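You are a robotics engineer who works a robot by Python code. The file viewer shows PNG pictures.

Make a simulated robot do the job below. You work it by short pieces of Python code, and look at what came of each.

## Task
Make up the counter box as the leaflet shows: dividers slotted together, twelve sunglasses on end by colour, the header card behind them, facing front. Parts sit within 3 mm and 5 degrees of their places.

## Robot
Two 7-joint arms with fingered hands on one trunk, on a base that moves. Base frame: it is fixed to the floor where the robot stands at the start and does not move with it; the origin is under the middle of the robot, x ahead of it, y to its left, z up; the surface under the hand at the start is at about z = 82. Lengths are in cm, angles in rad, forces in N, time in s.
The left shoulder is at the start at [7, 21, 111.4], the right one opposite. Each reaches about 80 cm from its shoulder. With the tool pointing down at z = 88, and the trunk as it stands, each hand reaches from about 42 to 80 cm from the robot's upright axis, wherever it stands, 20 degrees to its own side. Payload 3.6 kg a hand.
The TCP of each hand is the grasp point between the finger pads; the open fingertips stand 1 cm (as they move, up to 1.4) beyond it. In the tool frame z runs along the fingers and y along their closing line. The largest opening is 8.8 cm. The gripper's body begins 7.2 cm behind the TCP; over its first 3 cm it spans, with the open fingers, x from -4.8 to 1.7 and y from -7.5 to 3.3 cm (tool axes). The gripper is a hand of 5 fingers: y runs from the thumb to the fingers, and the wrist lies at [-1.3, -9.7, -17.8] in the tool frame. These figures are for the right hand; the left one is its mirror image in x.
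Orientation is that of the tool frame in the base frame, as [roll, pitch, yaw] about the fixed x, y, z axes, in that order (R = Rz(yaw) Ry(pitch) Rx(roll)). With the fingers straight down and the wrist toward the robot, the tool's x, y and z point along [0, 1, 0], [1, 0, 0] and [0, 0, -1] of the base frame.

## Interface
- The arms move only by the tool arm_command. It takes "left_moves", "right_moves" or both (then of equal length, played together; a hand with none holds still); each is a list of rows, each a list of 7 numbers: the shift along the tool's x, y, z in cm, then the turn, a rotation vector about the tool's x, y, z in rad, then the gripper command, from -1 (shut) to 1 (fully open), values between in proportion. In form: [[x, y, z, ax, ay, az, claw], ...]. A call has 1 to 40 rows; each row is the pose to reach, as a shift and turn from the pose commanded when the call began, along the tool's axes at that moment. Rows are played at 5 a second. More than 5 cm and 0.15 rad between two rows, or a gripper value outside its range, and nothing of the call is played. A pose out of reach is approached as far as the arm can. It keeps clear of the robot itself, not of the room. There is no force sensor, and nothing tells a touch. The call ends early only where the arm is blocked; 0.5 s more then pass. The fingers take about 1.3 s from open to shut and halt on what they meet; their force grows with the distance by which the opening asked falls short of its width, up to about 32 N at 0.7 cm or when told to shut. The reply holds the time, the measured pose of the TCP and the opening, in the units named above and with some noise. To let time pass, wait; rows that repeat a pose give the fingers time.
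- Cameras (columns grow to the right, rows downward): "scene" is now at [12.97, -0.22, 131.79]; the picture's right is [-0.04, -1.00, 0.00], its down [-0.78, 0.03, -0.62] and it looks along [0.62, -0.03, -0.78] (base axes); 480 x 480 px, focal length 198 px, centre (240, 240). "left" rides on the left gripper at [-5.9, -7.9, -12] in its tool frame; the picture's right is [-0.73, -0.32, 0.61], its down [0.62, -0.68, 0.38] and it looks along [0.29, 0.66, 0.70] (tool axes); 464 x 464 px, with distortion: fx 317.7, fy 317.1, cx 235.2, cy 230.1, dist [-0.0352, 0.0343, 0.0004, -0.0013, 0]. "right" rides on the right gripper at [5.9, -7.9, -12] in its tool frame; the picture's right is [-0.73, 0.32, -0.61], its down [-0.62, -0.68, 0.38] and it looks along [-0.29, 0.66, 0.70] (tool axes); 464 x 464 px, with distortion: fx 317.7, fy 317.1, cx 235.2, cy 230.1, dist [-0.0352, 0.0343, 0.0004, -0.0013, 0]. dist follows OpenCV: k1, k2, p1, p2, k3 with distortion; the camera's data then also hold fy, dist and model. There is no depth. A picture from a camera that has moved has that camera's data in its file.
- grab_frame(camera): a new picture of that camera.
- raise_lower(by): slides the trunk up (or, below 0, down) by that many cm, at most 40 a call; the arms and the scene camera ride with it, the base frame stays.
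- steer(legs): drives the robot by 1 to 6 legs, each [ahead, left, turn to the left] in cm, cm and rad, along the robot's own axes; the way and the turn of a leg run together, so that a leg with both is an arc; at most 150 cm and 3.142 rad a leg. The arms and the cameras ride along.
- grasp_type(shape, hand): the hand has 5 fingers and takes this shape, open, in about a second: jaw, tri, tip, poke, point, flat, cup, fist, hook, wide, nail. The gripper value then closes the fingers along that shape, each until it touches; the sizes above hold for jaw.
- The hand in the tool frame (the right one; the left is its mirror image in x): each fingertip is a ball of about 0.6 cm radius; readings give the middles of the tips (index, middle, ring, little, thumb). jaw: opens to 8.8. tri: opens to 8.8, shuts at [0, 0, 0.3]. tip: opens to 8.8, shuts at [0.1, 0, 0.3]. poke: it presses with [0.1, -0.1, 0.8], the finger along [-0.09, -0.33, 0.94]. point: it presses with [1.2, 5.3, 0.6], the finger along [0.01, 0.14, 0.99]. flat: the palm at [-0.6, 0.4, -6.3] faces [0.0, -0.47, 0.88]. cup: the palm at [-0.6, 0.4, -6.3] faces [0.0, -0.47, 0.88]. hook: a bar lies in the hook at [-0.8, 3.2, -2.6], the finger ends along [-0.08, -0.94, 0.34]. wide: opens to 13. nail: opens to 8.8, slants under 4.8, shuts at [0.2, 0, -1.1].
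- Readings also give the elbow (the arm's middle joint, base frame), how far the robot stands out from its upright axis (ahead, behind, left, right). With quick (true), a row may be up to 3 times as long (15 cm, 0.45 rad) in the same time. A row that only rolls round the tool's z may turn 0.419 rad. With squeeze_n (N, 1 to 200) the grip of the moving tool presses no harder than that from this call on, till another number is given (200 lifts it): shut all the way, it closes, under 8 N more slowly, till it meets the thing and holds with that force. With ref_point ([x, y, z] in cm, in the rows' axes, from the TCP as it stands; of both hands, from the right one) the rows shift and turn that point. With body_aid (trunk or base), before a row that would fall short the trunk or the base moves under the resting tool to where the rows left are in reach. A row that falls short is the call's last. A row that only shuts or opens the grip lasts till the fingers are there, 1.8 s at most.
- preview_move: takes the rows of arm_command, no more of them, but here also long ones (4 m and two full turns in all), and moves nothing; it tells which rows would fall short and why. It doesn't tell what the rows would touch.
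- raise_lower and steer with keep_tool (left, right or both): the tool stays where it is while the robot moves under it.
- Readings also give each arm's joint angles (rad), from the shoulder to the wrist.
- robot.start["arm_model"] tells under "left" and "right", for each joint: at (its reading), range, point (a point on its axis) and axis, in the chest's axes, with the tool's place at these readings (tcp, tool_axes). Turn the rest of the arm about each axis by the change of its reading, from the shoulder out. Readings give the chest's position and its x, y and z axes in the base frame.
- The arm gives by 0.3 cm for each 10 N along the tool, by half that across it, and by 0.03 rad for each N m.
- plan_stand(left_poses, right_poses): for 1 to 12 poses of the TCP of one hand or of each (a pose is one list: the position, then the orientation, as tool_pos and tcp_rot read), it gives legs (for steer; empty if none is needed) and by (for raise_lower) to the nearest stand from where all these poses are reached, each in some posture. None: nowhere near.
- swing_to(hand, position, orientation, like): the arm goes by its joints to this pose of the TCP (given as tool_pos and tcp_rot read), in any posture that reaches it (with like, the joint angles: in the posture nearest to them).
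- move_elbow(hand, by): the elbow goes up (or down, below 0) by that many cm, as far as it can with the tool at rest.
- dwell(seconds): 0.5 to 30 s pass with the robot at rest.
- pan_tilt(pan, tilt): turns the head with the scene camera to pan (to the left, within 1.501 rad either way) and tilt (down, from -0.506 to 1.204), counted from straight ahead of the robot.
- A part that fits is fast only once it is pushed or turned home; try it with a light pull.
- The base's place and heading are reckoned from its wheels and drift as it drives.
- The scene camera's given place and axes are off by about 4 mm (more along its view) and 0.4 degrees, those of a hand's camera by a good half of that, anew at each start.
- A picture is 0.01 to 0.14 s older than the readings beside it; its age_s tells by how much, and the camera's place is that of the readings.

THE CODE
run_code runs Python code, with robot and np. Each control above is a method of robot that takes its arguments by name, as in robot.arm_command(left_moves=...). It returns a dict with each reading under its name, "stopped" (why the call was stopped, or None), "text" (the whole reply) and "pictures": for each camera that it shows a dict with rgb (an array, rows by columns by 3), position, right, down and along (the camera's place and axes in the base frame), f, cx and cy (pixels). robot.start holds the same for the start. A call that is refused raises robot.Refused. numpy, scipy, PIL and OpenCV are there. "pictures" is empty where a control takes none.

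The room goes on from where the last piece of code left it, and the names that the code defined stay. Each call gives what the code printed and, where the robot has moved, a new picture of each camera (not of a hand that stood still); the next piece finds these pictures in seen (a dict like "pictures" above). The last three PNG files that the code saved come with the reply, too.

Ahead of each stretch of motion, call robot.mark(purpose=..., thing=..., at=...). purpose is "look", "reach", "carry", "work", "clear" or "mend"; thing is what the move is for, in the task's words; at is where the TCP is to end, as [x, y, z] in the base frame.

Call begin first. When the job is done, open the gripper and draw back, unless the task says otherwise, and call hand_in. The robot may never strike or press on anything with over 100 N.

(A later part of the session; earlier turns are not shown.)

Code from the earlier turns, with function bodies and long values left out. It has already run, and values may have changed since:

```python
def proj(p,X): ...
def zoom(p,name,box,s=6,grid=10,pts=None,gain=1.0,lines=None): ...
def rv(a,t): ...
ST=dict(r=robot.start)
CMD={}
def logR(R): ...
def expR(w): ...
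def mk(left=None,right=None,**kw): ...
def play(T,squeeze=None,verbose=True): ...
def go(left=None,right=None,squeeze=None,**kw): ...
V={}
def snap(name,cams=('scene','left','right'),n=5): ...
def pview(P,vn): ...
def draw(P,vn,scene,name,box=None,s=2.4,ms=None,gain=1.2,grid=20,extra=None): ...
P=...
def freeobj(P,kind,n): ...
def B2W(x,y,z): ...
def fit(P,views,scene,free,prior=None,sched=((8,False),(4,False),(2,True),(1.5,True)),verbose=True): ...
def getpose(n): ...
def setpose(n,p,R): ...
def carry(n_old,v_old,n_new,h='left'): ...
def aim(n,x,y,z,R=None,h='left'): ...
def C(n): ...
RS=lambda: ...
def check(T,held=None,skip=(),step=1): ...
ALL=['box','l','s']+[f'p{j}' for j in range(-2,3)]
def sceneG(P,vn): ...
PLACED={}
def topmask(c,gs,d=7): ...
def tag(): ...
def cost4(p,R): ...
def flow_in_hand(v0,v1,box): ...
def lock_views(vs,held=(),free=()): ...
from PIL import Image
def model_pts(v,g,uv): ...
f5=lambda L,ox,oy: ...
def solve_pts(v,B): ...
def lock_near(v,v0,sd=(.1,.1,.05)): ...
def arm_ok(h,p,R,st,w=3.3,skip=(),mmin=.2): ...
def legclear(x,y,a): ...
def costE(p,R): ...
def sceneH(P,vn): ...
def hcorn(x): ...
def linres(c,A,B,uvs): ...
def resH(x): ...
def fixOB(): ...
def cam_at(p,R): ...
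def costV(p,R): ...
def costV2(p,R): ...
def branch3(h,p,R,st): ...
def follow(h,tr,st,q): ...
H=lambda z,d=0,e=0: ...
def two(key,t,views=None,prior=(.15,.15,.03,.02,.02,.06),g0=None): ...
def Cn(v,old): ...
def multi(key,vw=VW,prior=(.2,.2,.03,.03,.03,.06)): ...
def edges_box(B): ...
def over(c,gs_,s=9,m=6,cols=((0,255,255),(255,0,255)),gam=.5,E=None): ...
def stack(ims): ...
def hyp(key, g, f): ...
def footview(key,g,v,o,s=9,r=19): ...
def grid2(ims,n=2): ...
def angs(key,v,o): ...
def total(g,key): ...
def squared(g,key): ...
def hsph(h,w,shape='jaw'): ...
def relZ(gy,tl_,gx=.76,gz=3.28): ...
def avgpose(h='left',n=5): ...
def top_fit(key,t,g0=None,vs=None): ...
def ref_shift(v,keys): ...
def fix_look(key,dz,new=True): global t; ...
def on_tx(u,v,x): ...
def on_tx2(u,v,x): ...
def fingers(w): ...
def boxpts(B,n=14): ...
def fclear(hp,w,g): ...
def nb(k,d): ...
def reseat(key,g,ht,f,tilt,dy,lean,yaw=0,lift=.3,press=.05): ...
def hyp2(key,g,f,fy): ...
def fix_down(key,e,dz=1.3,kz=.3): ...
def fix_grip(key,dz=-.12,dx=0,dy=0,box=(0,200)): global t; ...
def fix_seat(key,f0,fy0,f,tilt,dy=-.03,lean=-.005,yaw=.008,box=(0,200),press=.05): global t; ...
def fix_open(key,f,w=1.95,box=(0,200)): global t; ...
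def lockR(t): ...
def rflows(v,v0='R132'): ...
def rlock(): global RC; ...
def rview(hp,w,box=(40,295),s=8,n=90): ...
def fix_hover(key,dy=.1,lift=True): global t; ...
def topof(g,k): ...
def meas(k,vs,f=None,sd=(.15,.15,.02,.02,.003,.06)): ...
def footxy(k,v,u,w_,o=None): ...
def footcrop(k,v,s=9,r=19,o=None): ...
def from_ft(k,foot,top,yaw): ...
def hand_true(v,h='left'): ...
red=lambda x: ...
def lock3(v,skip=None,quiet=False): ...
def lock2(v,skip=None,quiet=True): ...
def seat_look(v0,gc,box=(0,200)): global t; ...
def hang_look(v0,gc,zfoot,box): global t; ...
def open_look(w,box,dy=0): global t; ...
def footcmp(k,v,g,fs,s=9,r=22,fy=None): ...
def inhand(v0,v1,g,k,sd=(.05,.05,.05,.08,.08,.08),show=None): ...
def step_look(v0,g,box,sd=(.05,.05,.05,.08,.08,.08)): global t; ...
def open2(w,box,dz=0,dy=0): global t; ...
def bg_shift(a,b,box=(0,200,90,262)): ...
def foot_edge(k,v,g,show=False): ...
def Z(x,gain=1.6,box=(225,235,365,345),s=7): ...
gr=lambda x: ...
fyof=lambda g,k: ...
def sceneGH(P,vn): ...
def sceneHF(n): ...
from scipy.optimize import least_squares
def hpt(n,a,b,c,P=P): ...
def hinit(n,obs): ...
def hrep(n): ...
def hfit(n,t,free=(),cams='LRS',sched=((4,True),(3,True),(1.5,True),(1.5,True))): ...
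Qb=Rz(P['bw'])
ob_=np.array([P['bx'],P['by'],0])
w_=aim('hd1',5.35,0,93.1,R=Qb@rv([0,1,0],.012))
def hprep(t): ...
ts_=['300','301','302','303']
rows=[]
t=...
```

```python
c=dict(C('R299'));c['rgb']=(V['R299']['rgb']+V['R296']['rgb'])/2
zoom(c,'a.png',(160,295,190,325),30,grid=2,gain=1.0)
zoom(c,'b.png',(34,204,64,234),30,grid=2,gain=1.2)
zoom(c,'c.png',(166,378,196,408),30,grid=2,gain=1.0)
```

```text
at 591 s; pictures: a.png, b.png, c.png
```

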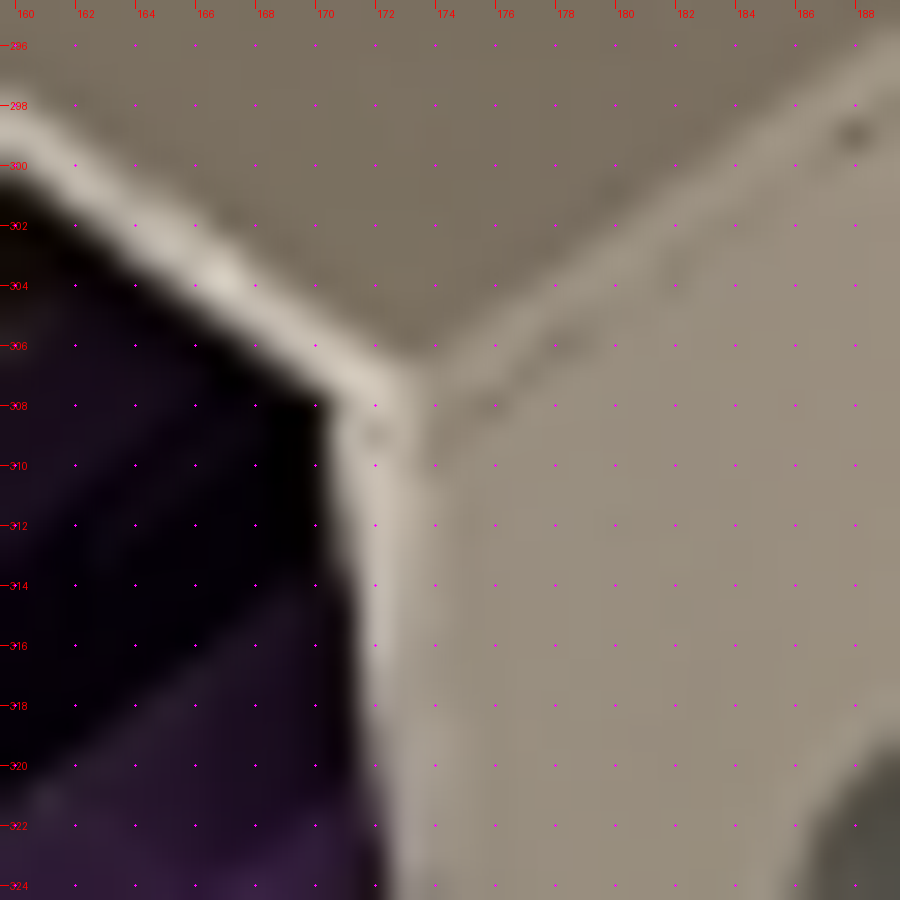

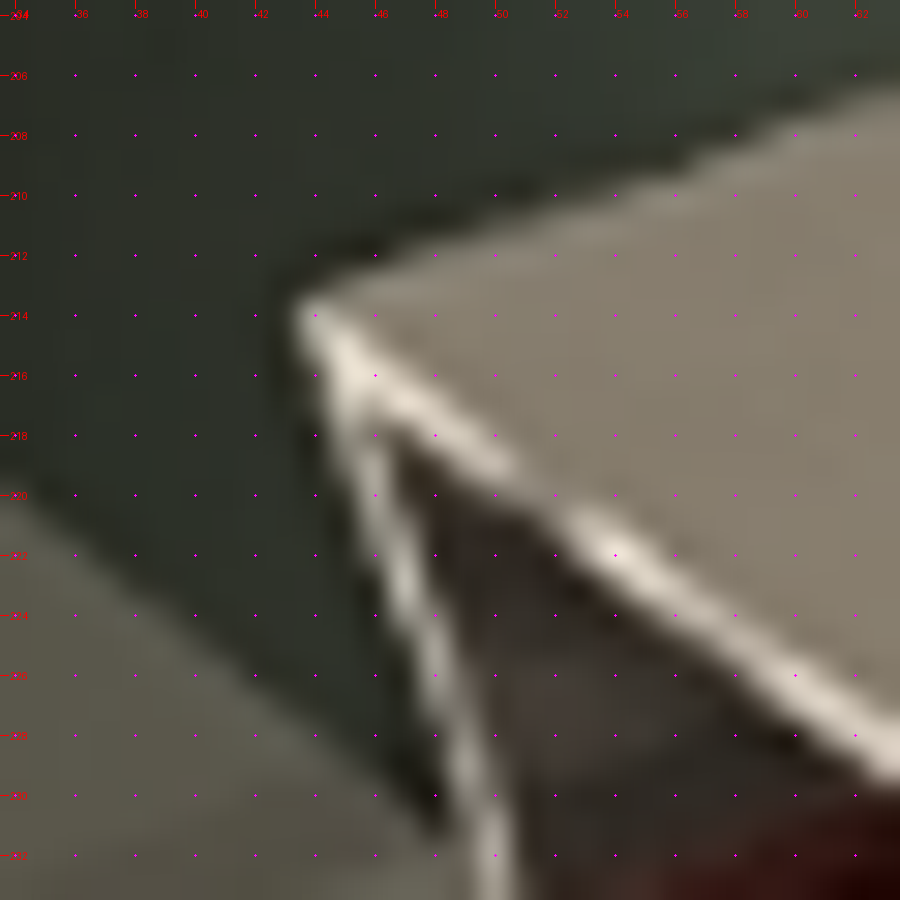

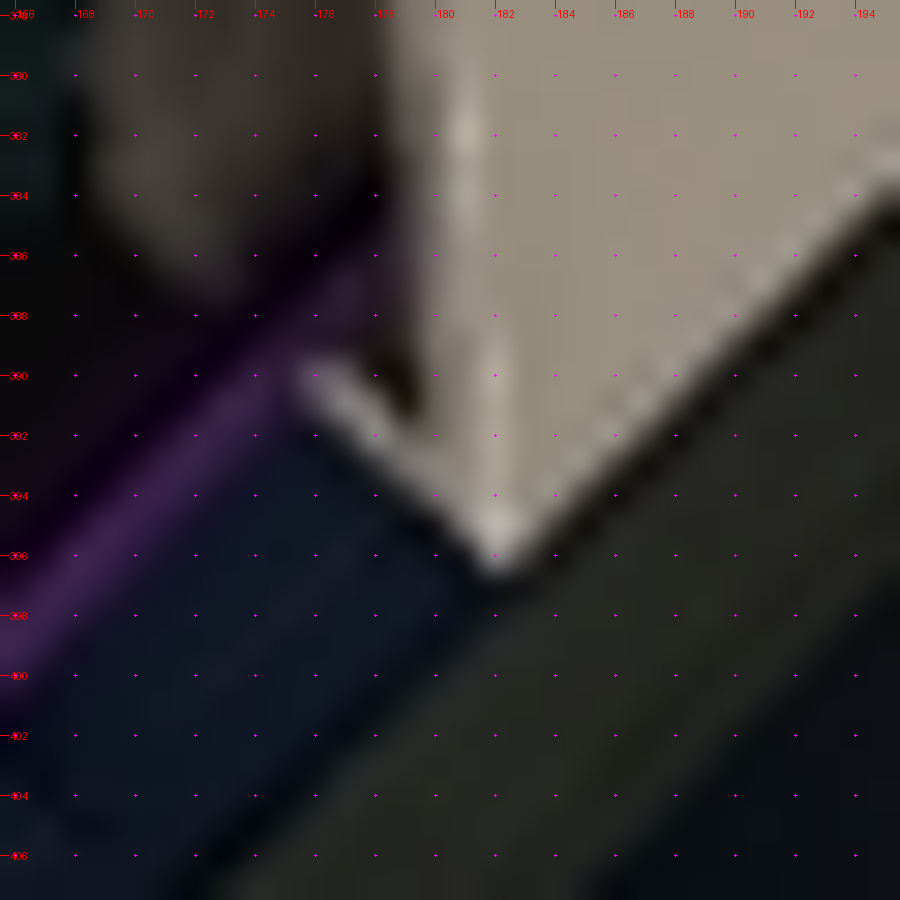

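```python
def setabs(v,o,R):
    # give view v the absolute pose (o,R)
    ks=[f'{v}_{i}' for i in range(6)]
    def f(x):
        Q=dict(P);Q.update(zip(ks,x));c=pview(Q,v);return np.r_[c['position']-o,30*logR(R.T@np.c_[c['right'],c['down'],c['along']])]
    P.update(zip(ks,least_squares(f,np.zeros(6)).x))
def getabs(v):
    c=C(v);return c['position'].copy(),np.c_[c['right'],c['down'],c['along']]
a_,b_=P['bA']/2,P['bB']/2
def lineres(c,A,B,uv):
    q=proj(c,np.linspace(A,B,60));i=np.argmin(np.linalg.norm(q-uv,axis=1));i=min(max(i,0),58);d=q[i+1]-q[i];d/=np.linalg.norm(d);e=np.array(uv)-q[i];return d[0]*e[1]-d[1]*e[0]
ks=[f'R296_{i}' for i in range(6)]
def f(x):
    Q=dict(P);Q.update(zip(ks,x));c=pview(Q,'R296')
    r=[proj(c,B2W(a_,-b_,P['bz']))-(173.3,306.6),proj(c,B2W(a_,b_,P['bz']))-(43.3,213.4),proj(c,B2W(-a_,-b_,P['bz']))-(182.2,396.8),proj(c,B2W(a_-.3,-b_+.3,P['bz']))-(170.3,307.9)]
    r.append([lineres(c,B2W(a_,b_,92.6),B2W(a_,b_,83),(60,207.5)),lineres(c,B2W(-a_,-b_,92.6),B2W(-a_,-b_,83),(194,385.2))])
    return np.r_[np.concatenate(r)/.3,x[:3]/.15,x[3:]/.004]
r_=least_squares(f,np.zeros(6));print((r_.fun[:10]*.3).round(2),r_.x.round(3));P.update(zip(ks,r_.x));RABS=getabs('R296')
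def hfit(n,t,free=(),sched=((3,True),(2,True),(1.5,True),(1.5,True)),useL=ALL):
    setabs('R'+t,*RABS)
    pr={f'R{t}_{i}':(P[f'R{t}_{i}'],.001 if i<3 else .00003) for i in range(6)};pr.update({f'L{t}_{i}':(0,.1 if i<3 else .003) for i in range(6)})
    pr.update({'hL':(20.95,.15),'hH':(20.1,.15)})
    fit(P,{'L'+t:list(useL)+['h'],'R'+t:['h']},sceneHF(n),[n+'_'+k for k in 'xyzabc']+list(free),pr,sched=sched);hrep(n)
    print(np.round([P[f'L{t}_{i}'] for i in range(6)],3))
for t in ('299','300','301','302','303'):
    V['R'+t]['mask']=False;V['L'+t]['mask']=topmask(C('L'+t),PLACED.values(),3)
hfit('hd1','299',['hL','hH'])
for t in ('300','301','302','303'): hfit('hd2',t,['hL','hH'])
draw(P,'L303',sceneHF('hd2'),'l.png',(265,380,345,464),11)
draw(P,'R303',sceneHF('hd2'),'r.png',(130,280,200,340),13)
```

```text
[-0.39  0.25 -0.03 -0.03  0.09 -0.22  0.28 -0.09 -0.18  0.06] [-0.206  0.167  0.232  0.001 -0.001 -0.004]
{'L299': (306, 0.11), 'R299': (100, 0.07)}
hd1_x=43.307(0.013) hd1_y=22.020(0.028) hd1_z=94.164(0.014) hd1_a=-0.006(0.002) hd1_b=0.042(0.002) hd1_c=0.016(0.002) hL=21.034(0.058) hH=19.945(0.065)
hd1 bottom mid [ 6.170e+00 -6.000e-02  9.416e+01] rot [-0.0062  0.042   0.0104] corners L [ 6.06 10.46 94.1 ] R [  6.28 -10.58  94.23] top [7.0000e+00 7.0000e-02 1.1409e+02]
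[-0.053 -0.019  0.015 -0.001 -0.002 -0.   ]
{'L300': (227, 0.21), 'R300': (110, 0.08)}
hd2_x=42.379(0.023) hd2_y=22.383(0.031) hd2_z=93.286(0.019) hd2_a=0.016(0.002) hd2_b=0.021(0.002) hd2_c=0.016(0.002) hL=21.059(0.064) hH=19.982(0.065)
hd2 bottom mid [ 5.24  0.31 93.29] rot [0.0156 0.0212 0.0108] corners L [ 5.13 10.84 93.45] R [  5.35 -10.22  93.12] top [  5.66  -0.   113.26]
[0.085 0.051 0.027 0.001 0.    0.001]
{'L301': (228, 0.21), 'R301': (110, 0.08)}
hd2_x=42.397(0.024) hd2_y=22.365(0.031) hd2_z=93.296(0.019) hd2_a=0.015(0.002) hd2_b=0.021(0.002) hd2_c=0.016(0.002) hL=21.054(0.065) hH=19.977(0.066)
hd2 bottom mid [ 5.26  0.29 93.3 ] rot [0.0154 0.0213 0.011 ] corners L [ 5.14 10.82 93.46] R [  5.37 -10.24  93.13] top [ 5.6800e+00 -2.0000e-02  1.1327e+02]
[ 0.085  0.028  0.028  0.001 -0.     0.001]
{'L302': (221, 0.21), 'R302': (110, 0.09)}
hd2_x=42.384(0.024) hd2_y=22.377(0.031) hd2_z=93.289(0.020) hd2_a=0.016(0.002) hd2_b=0.021(0.002) hd2_c=0.016(0.002) hL=21.055(0.065) hH=19.988(0.066)
hd2 bottom mid [ 5.24  0.3  93.29] rot [0.0156 0.0213 0.0108] corners L [ 5.13 10.83 93.45] R [  5.36 -10.22  93.12] top [ 5.6700e+00 -1.0000e-02  1.1327e+02]
[0.079 0.04  0.024 0.001 0.    0.001]
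{'L303': (217, 0.21), 'R303': (110, 0.09)}
hd2_x=42.376(0.024) hd2_y=22.384(0.031) hd2_z=93.284(0.020) hd2_a=0.016(0.002) hd2_b=0.021(0.002) hd2_c=0.016(0.002) hL=21.060(0.065) hH=19.993(0.066)
hd2 bottom mid [ 5.24  0.31 93.28] rot [0.0157 0.0213 0.0109] corners L [ 5.12 10.84 93.45] R [  5.35 -10.22  93.12] top [  5.66  -0.   113.27]
[0.076 0.047 0.021 0.001 0.    0.001]
at 591 s; pictures: l.png, r.png
```

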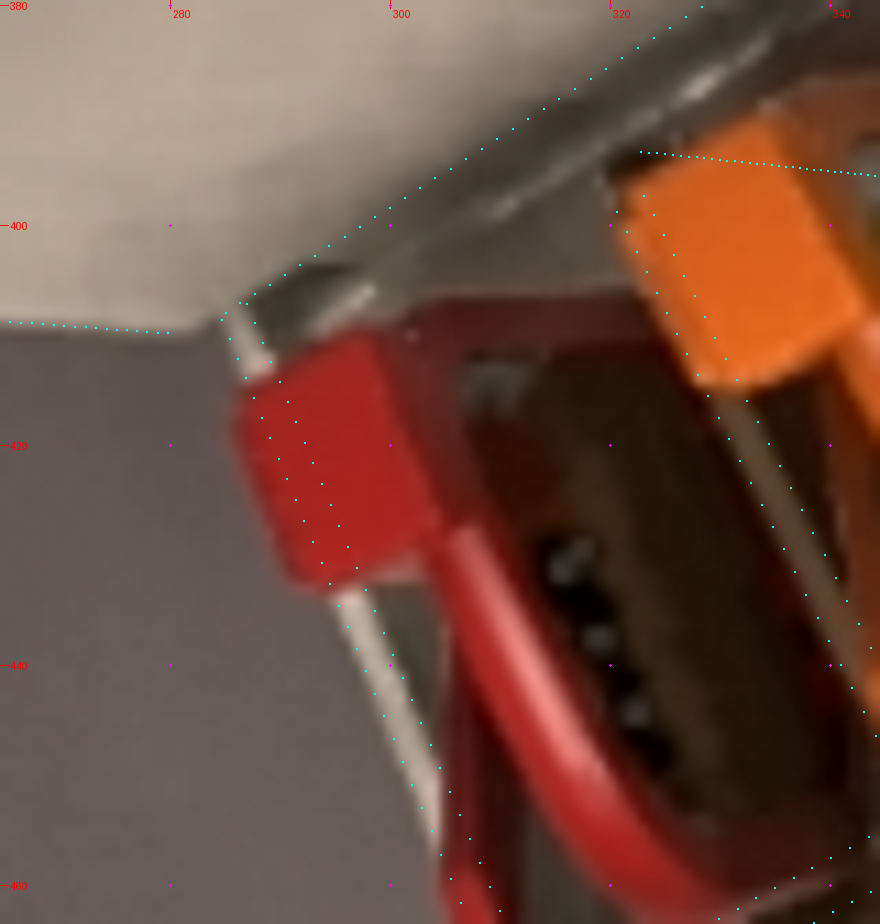

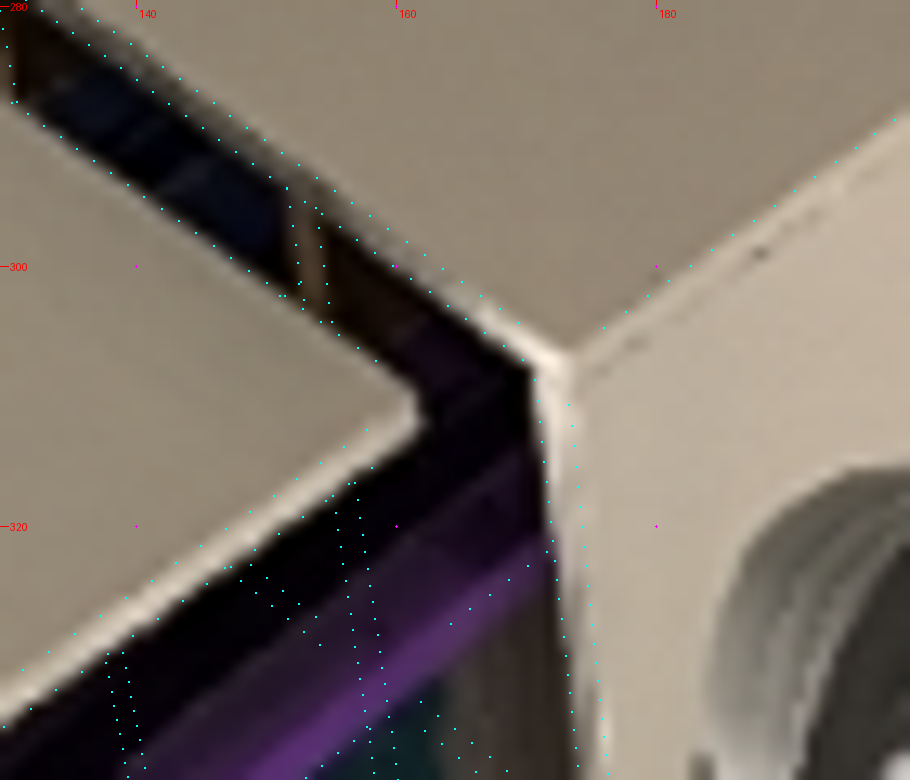

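```python
P['hL']=21.0;P['hH']=20.0
Rk=Qb@expR([.0156,.0213,0])
w1=aim('hd2',5.25,.10,92.65,R=Rk);w2=aim('hd2',5.25,-.07,92.55,R=Rk);w3=aim('hd2',5.27,-.07,92.1,R=Rk)
print(w3['p']-CMD['left'][0])
go(left=[dict(**w1,T=.5),dict(**w2,T=.4),dict(**w3,T=.5)],win=.2)
t=tag();snap(t);print(t)
carry('hd2','L303','hd3');hrep('hd3')
setabs('R'+t,*RABS);V['L'+t]['mask']=topmask(C('L'+t),PLACED.values(),3)
draw(P,'L'+t,sceneHF('hd3'),'l.png',(260,280,464,464),5)
draw(P,'R'+t,sceneHF('hd3'),'r.png',(0,180,220,420),4.5)
```

```text
[ 0.03404933 -0.37853857 -1.18402741]
left at [ 42.76  21.69 111.21] err [ 0.14 -0.12  0.08] [ 0.002  0.004 -0.003] w 0.0 q [1.89, 0.2, -1.82, 2.18, 1.01, -1.22, 1.64]
304
hd3 bottom mid [ 5.250e+00 -6.000e-02  9.223e+01] rot [0.0158 0.0233 0.0009] corners L [ 5.24 10.44 92.4 ] R [  5.26 -10.56  92.07] top [  5.72  -0.37 112.23]
at 592 s; pictures: scene, left, l.png, r.png
```

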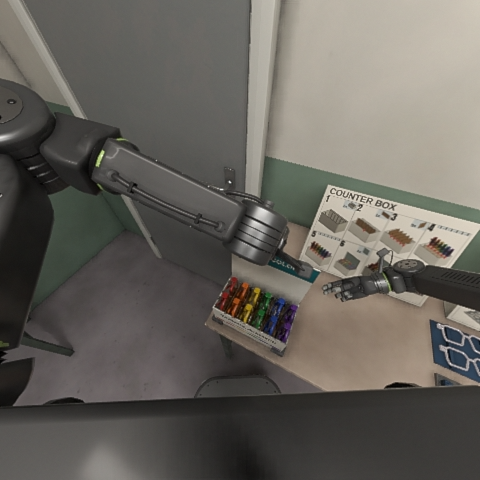

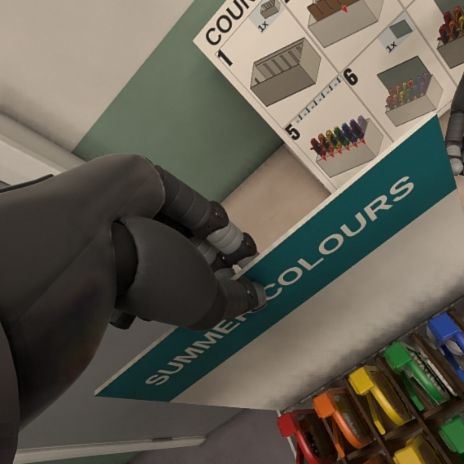

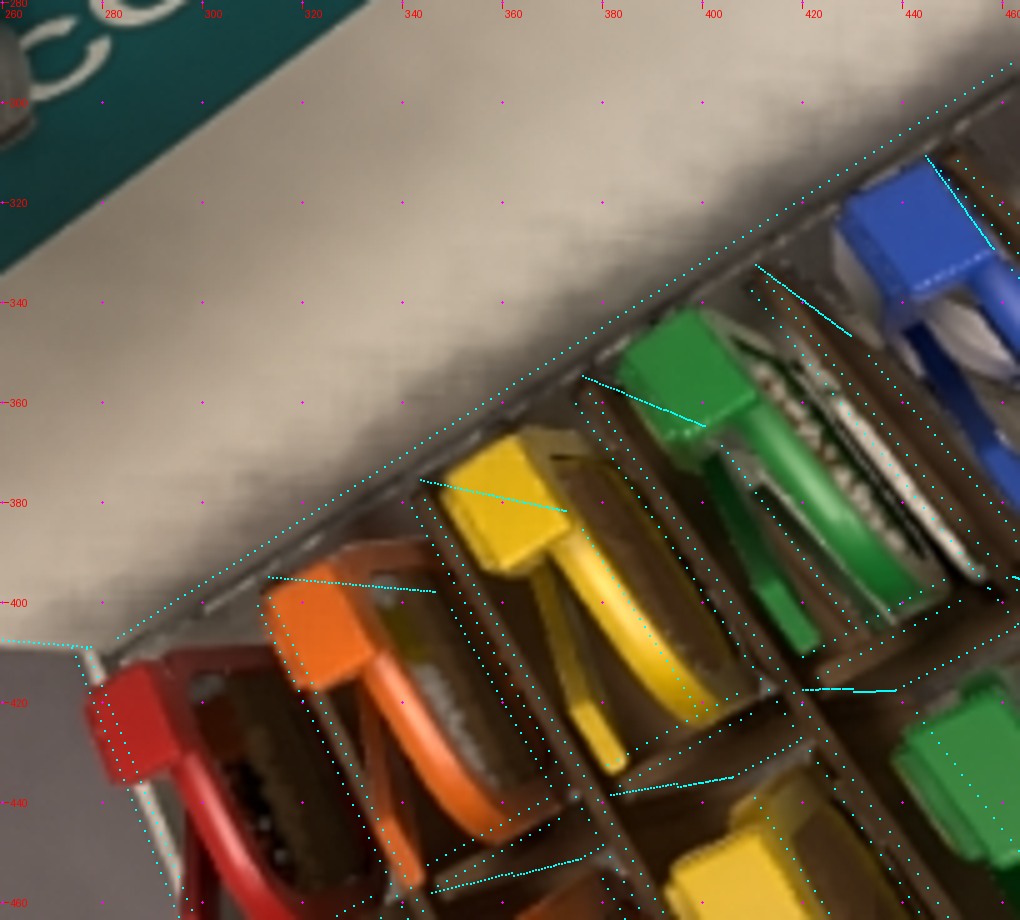

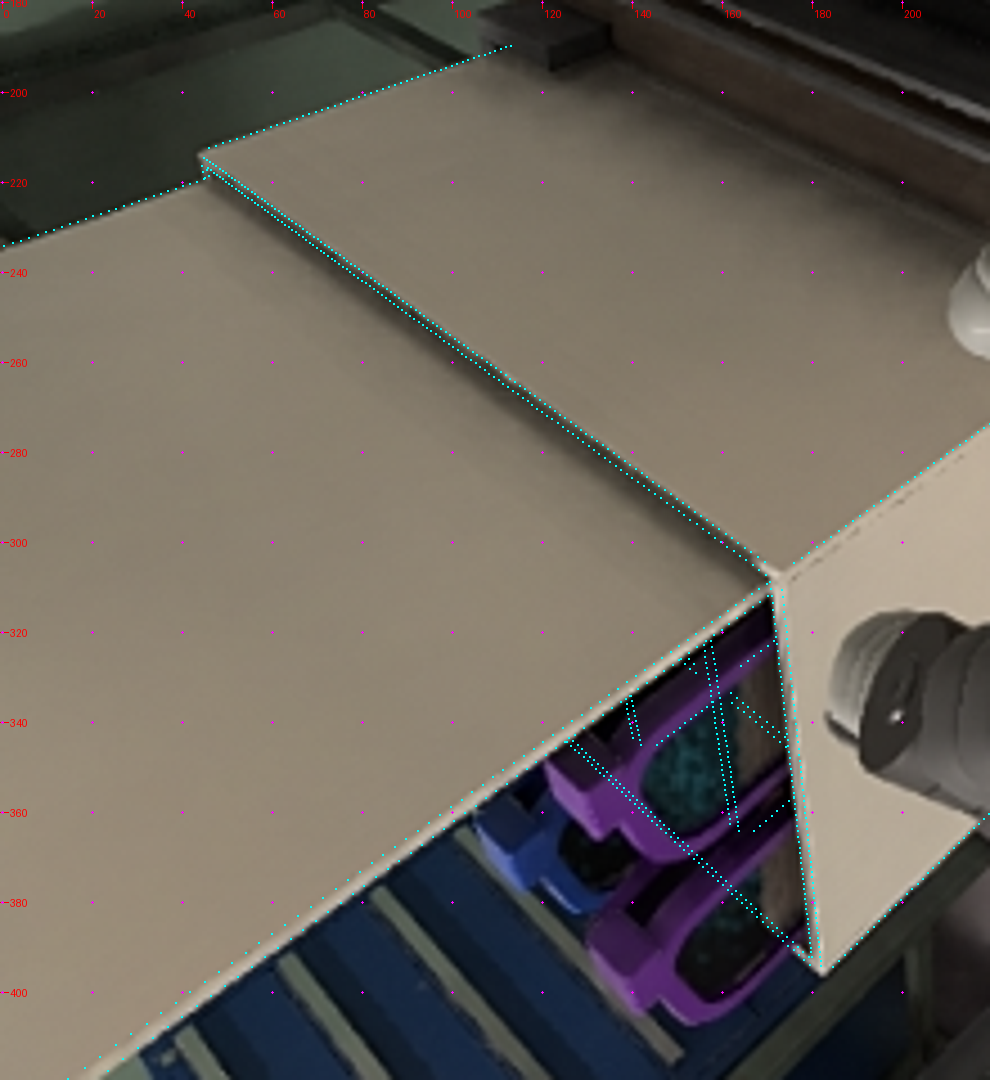

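```python
V['R304']['mask']=False
hfit('hd3','304',[])
draw(P,'L304',sceneHF('hd3'),'l.png',(255,380,335,464),11)
draw(P,'R304',sceneHF('hd3'),'r.png',(130,280,200,340),13)
print(hand_true('L304')[0]-CMD['left'][0],Qb.T@(hand_true('L304')[0]-ob_))
```

```text
{'L304': (200, 0.2), 'R304': (111, 0.18)}
hd3_x=42.158(0.021) hd3_y=22.259(0.031) hd3_z=92.655(0.024) hd3_a=0.022(0.002) hd3_b=0.023(0.002) hd3_c=0.000(0.002)
hd3 bottom mid [ 5.02  0.19 92.65] rot [ 0.0225  0.0232 -0.0053] corners L [ 5.08 10.68 92.89] R [  4.96 -10.31  92.42] top [  5.48  -0.27 112.64]
[-0.042  0.074  0.019 -0.003 -0.001 -0.001]
[-0.00171967 -0.10033306 -0.03700416] [  5.47299188  -0.36657713 111.09584451]
at 592 s; pictures: l.png, r.png
```

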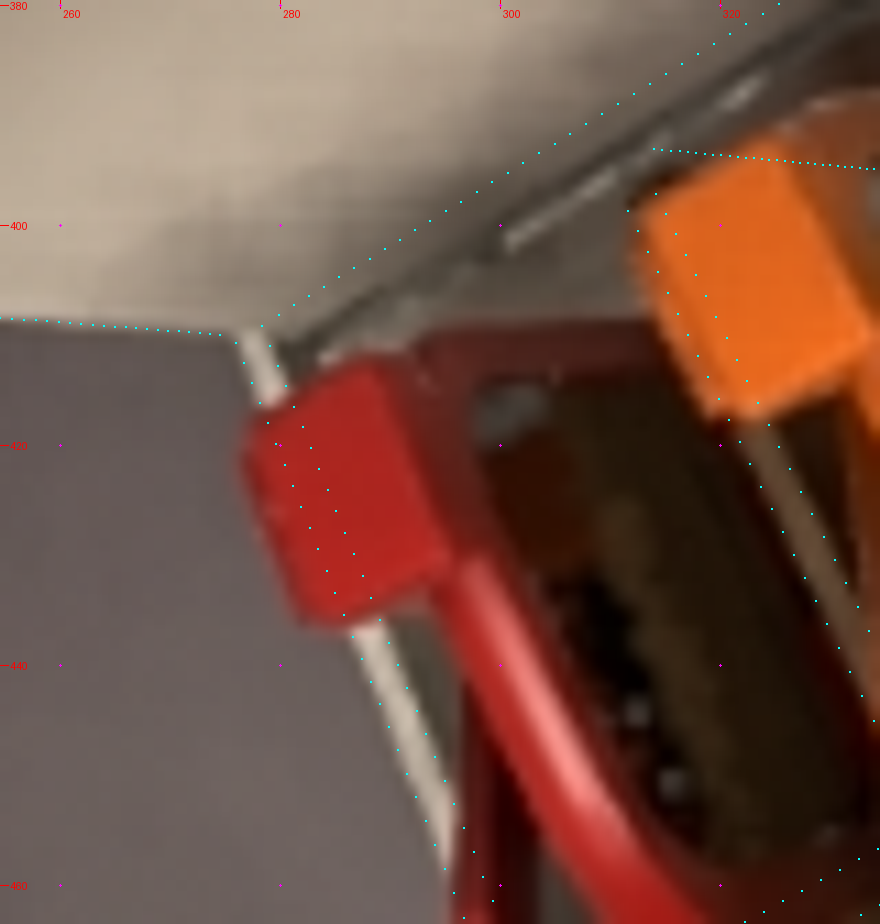

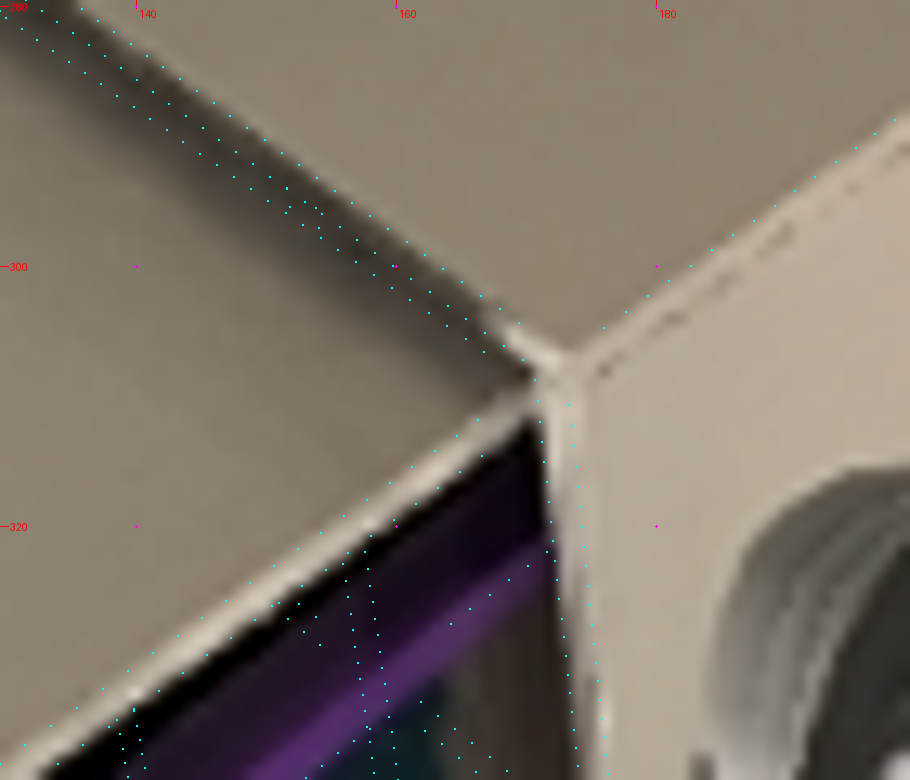

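```python
def sceneHF(n):
    def f(P,vn):
        o=sceneG(P,vn);h=freeobj(P,'h',n)
        if NOBOT: h['segs']=h['segs'][[0,1,2,4,5,6]]
        o['h']=h;return o
    return f
NOBOT=True
carry('hd2','L303','hd3')
for i in range(6): P[f'L304_{i}']=0
hfit('hd3','304',[])
draw(P,'L304',sceneHF('hd3'),'l.png',(255,380,335,464),11)
draw(P,'R304',sceneHF('hd3'),'r.png',(130,280,200,340),13)
def relc(n,v):
    o,R=getabs(v);p,Rh=getpose(n);return R.T@(p-o),R.T@Rh
a=relc('hd2','L303');b=relc('hd3','L304');o,R=getabs('L304');print('in-hand change',(R@(b[0]-a[0])).round(2),(R@logR(b[1]@a[1].T)).round(3))
print(hand_true('L304')[0]-CMD['left'][0],Qb.T@(hand_true('L304')[0]-ob_))
```

```text
{'L304': (183, 0.18), 'R304': (69, 0.24)}
hd3_x=42.216(0.030) hd3_y=22.152(0.041) hd3_z=92.497(0.097) hd3_a=0.021(0.003) hd3_b=0.023(0.003) hd3_c=0.007(0.003)
hd3 bottom mid [5.07e+00 8.00e-02 9.25e+01] rot [0.0216 0.0229 0.0019] corners L [ 5.06 10.58 92.72] R [  5.09 -10.42  92.27] top [  5.53  -0.35 112.49]
[-0.039  0.095  0.035 -0.002 -0.     0.001]
in-hand change [-0.    0.12  0.42] [ 0.005 -0.002 -0.002]
[ 0.00675629 -0.10531419 -0.05948592] [  5.48144119  -0.37160334 111.07336275]
at 592 s; pictures: l.png, r.png
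```

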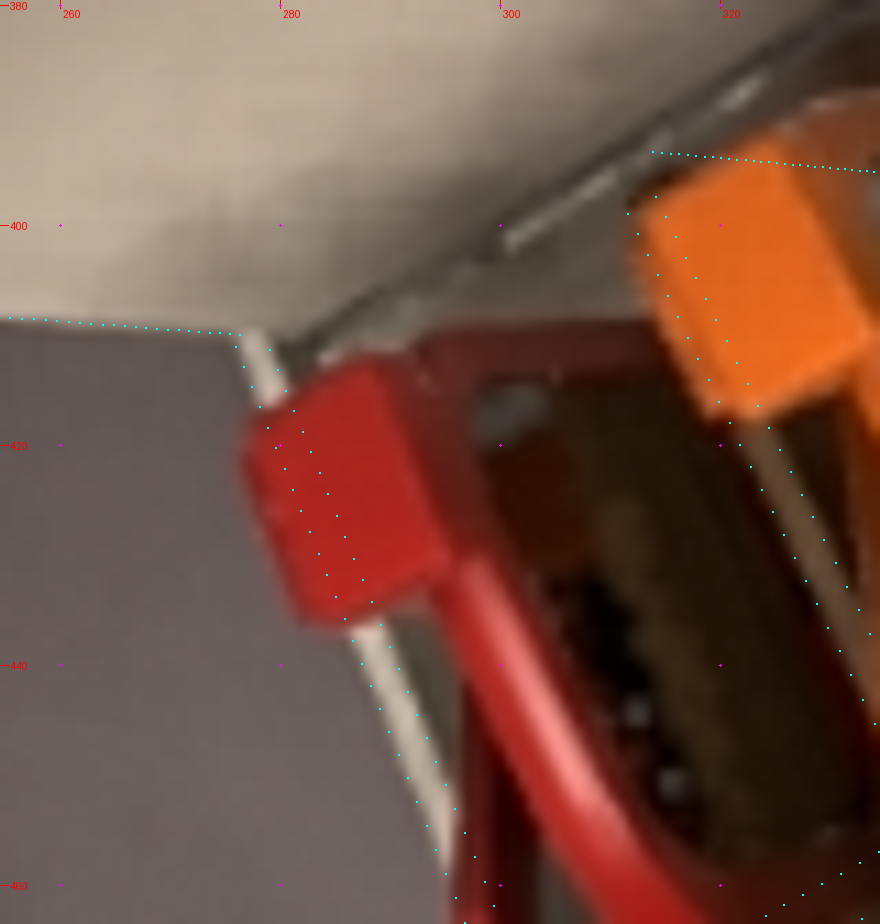

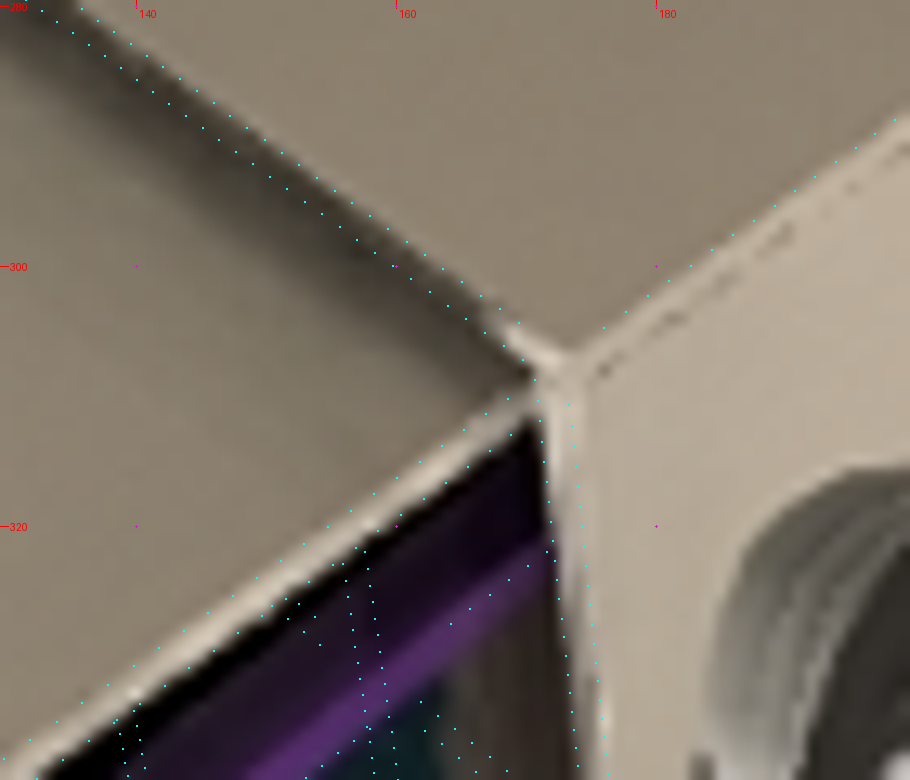

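```python
def crops(vs,boxes,name,s=10,gain=1.2):
    Image.fromarray(np.vstack([np.hstack([np.array(Image.fromarray(np.clip(V[v]['rgb']*gain,0,255).astype('uint8')).crop(b).resize(((b[2]-b[0])*s,(b[3]-b[1])*s),Image.BICUBIC)) for b in boxes]) for v in vs])).save(name)
crops(['L299','L303','L304'],[(85,380,120,410),(420,102,455,132),(262,392,297,422)],'a.png')
draw(P,'L304',sceneHF('hd3'),'l.png',(80,100,464,420),2.7)
```

```text
at 592 s; pictures: a.png, l.png
```

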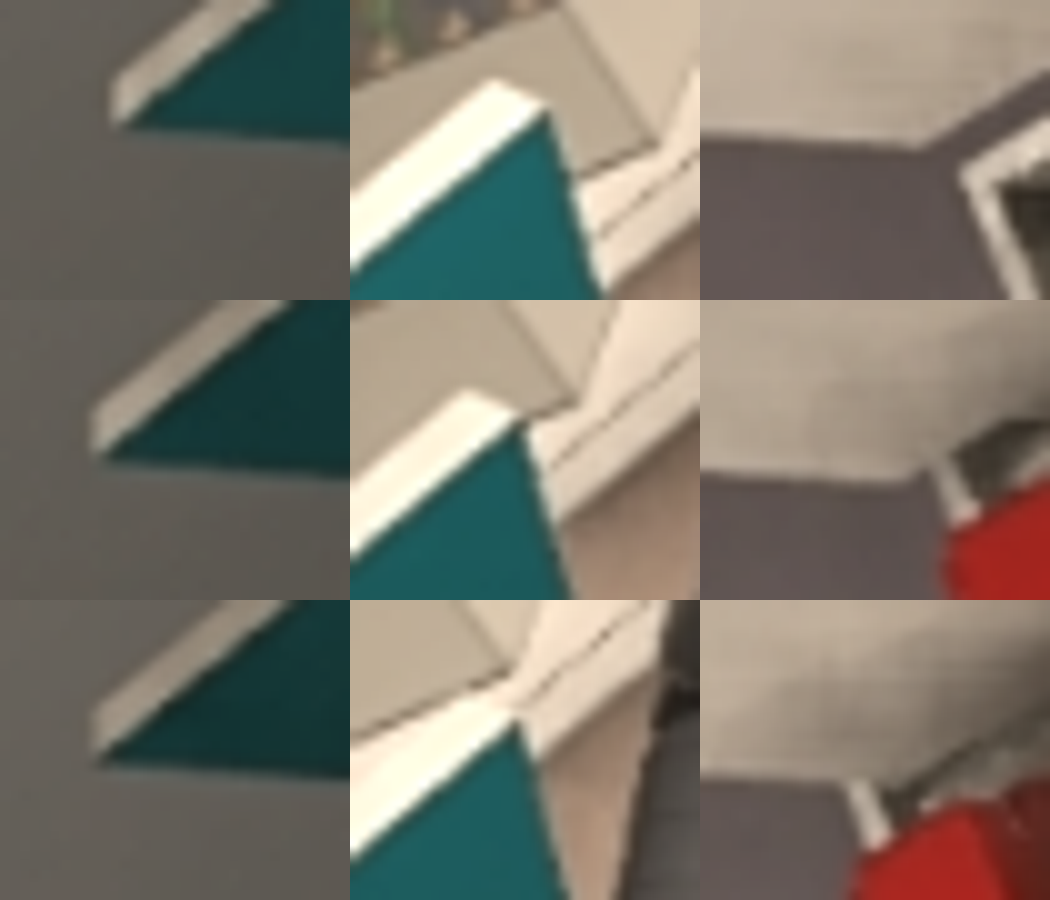

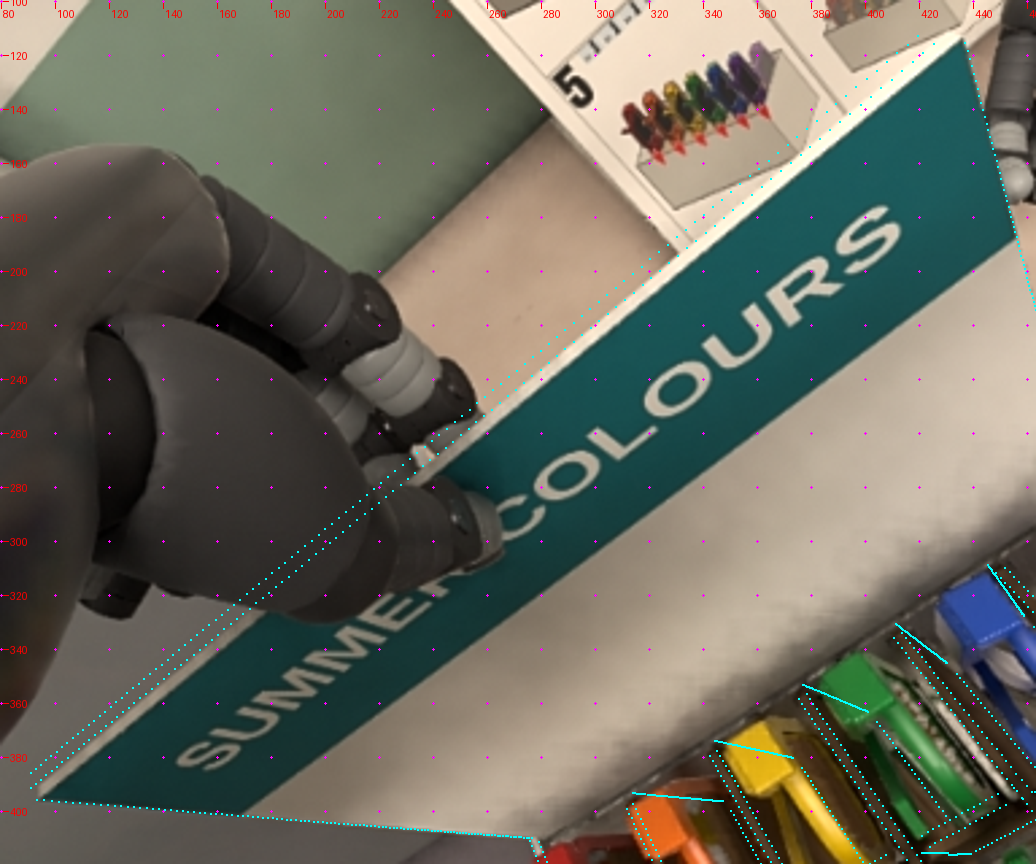

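```python
def from_rel(n,v,rel):
    o,R=getabs(v);setpose(n,o+R@rel[0],R@rel[1])
HREL=relc('hd2','L303')
for i in range(6): P[f'L304_{i}']=0
V['L304']['mask']|=False
fit(P,{'L304':ALL},sceneG,[],{f'L304_{i}':(0,.1 if i<3 else .002) for i in range(6)},sched=((3,True),(2,True),(1.5,True)))
from_rel('hd3','L304',HREL);hrep('hd3')
Rk=Qb@expR([.014,.018,0])
w1=aim('hd3',5.55,-.02,92.0,R=Rk);w2=aim('hd3',5.55,-.02,91.2,R=Rk);w3=aim('hd3',5.42,0,89.8,R=Qb@expR([.008,.010,0]))
print(w1['p']-CMD['left'][0],w3['p']-CMD['left'][0])
go(left=[dict(**w1,T=.4),dict(**w2,T=.6),dict(**w3,T=.6)],win=.2)
t=tag();snap(t);print(t)
crops(['L304','L'+t],[(85,380,120,410),(420,102,455,132),(250,392,285,422)],'a.png')
setabs('R'+t,*RABS);V['L'+t]['mask']=topmask(C('L'+t),PLACED.values(),3)
from_rel('hd4','L'+t,HREL);hrep('hd4')
draw(P,'L'+t,sceneHF('hd4'),'l.png',(240,270,464,464),4.5)
draw(P,'R'+t,sceneHF('hd4'),'r.png',(0,180,220,420),4.5)
```

```text
{'L304': (126, 0.27)}

hd3 bottom mid [ 5.070e+00 -4.000e-02  9.209e+01] rot [0.0157 0.0235 0.0045] corners L [ 5.02 10.46 92.26] R [  5.11 -10.54  91.93] top [  5.54  -0.35 112.08]
[ 0.37848209  0.05412854 -0.08843088] [ 0.09540356  0.18689772 -2.28578621]
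left at [ 42.9   21.8  108.94] err [ 0.19 -0.2   0.09] [ 0.003 -0.002  0.004] w 0.0 q [1.83, 0.2, -1.87, 2.19, 0.91, -1.22, 1.69]
305
hd4 bottom mid [ 5.7  -0.09 89.9 ] rot [0.0086 0.0012 0.003 ] corners L [ 5.67 10.41 89.99] R [  5.73 -10.59  89.81] top [  5.73  -0.26 109.9 ]
at 595 s; pictures: scene, left, a.png, l.png, r.png
```

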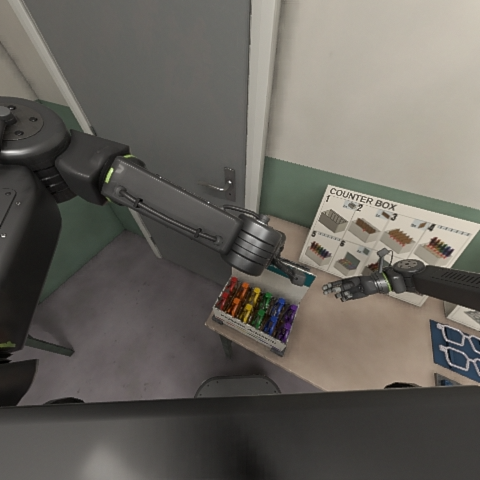

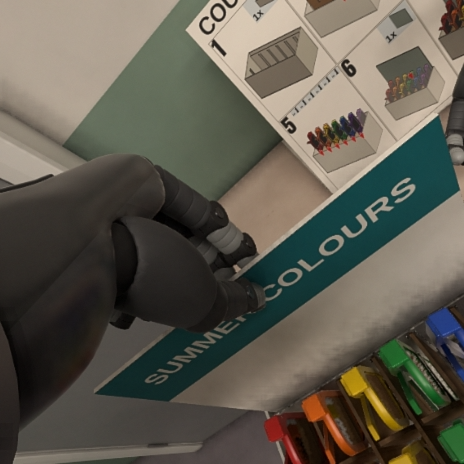

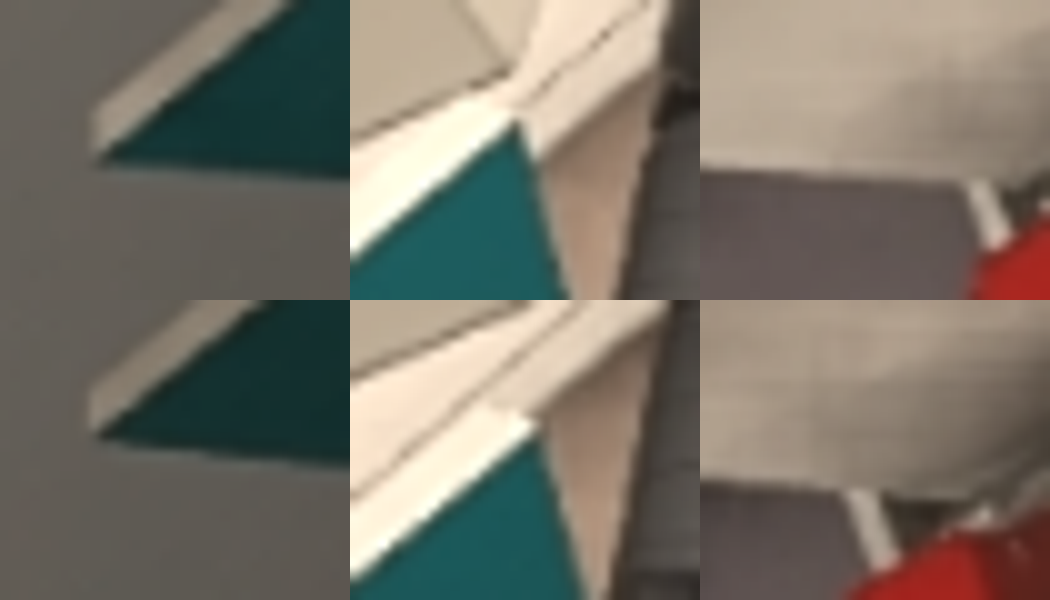

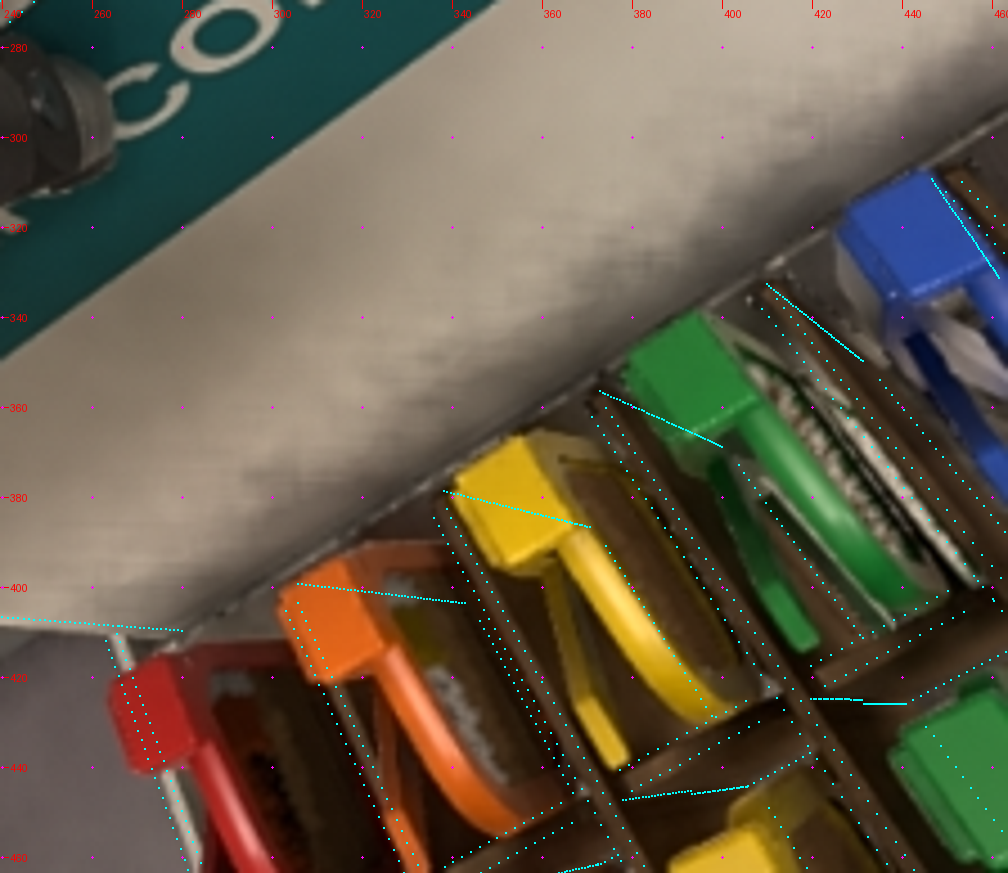

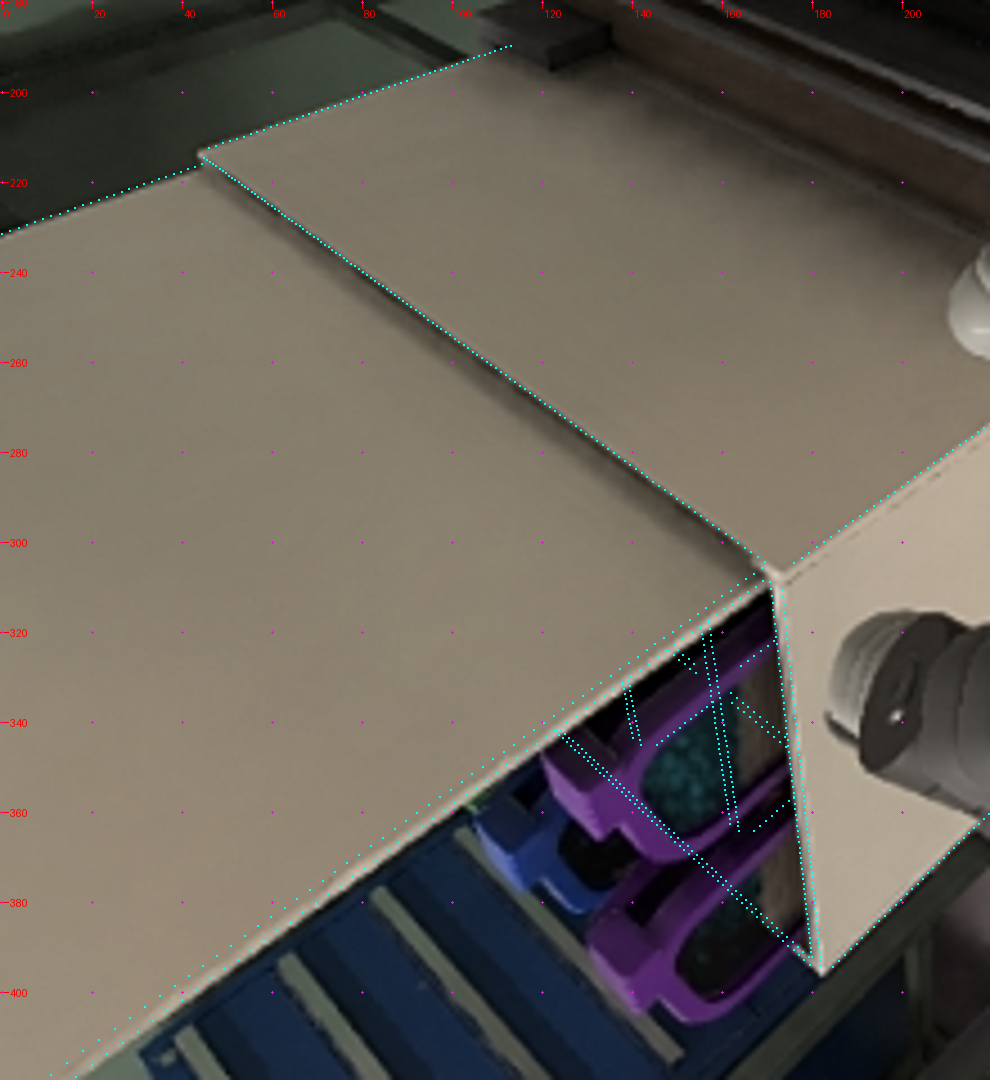

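```python
p0,R0=CMD['left']
R1=expR([-.008,-.008,0])@R0
T=mk(left=[dict(p=p0+[-.12,.15,-3],R=R1,v=5),dict(p=p0+[-.2,.24,-6.8],v=5),dict(p=p0+[-.2,.24,-7.62],v=2)],win=.3)
check(T,skip=('header',))
play(T)
t=tag();snap(t);print(t)
crops(['L305','L'+t],[(85,380,120,410),(420,102,455,132),(240,262,275,292)],'a.png')
setabs('R'+t,*RABS);V['L'+t]['mask']=topmask(C('L'+t),PLACED.values(),3)
from_rel('hd5','L'+t,HREL);hrep('hd5')
draw(P,'L'+t,sceneHF('hd5'),'l.png',None,2.2)
draw(P,'R'+t,sceneHF('hd5'),'r.png',(0,180,240,464),3.8)
```

```text
11 rows {'left env': (3.58, 'boxfill:20', 10), 'left margin': (0.32, '', 0), 'hands': (17.8, '', 10)}
left at [ 42.63  22.01 101.34] err [ 0.12 -0.23  0.11] [0.002 0.001 0.004] w 0.0 q [1.68, 0.17, -2.01, 2.15, 0.66, -1.19, 1.78]
306
hd5 bottom mid [5.490e+00 8.000e-02 8.239e+01] rot [ 0.0024 -0.0002  0.0042] corners L [ 5.45 10.58 82.42] R [  5.54 -10.42  82.37] top [5.4900e+00 3.0000e-02 1.0239e+02]
at 597 s; pictures: scene, left, a.png, l.png, r.png
```

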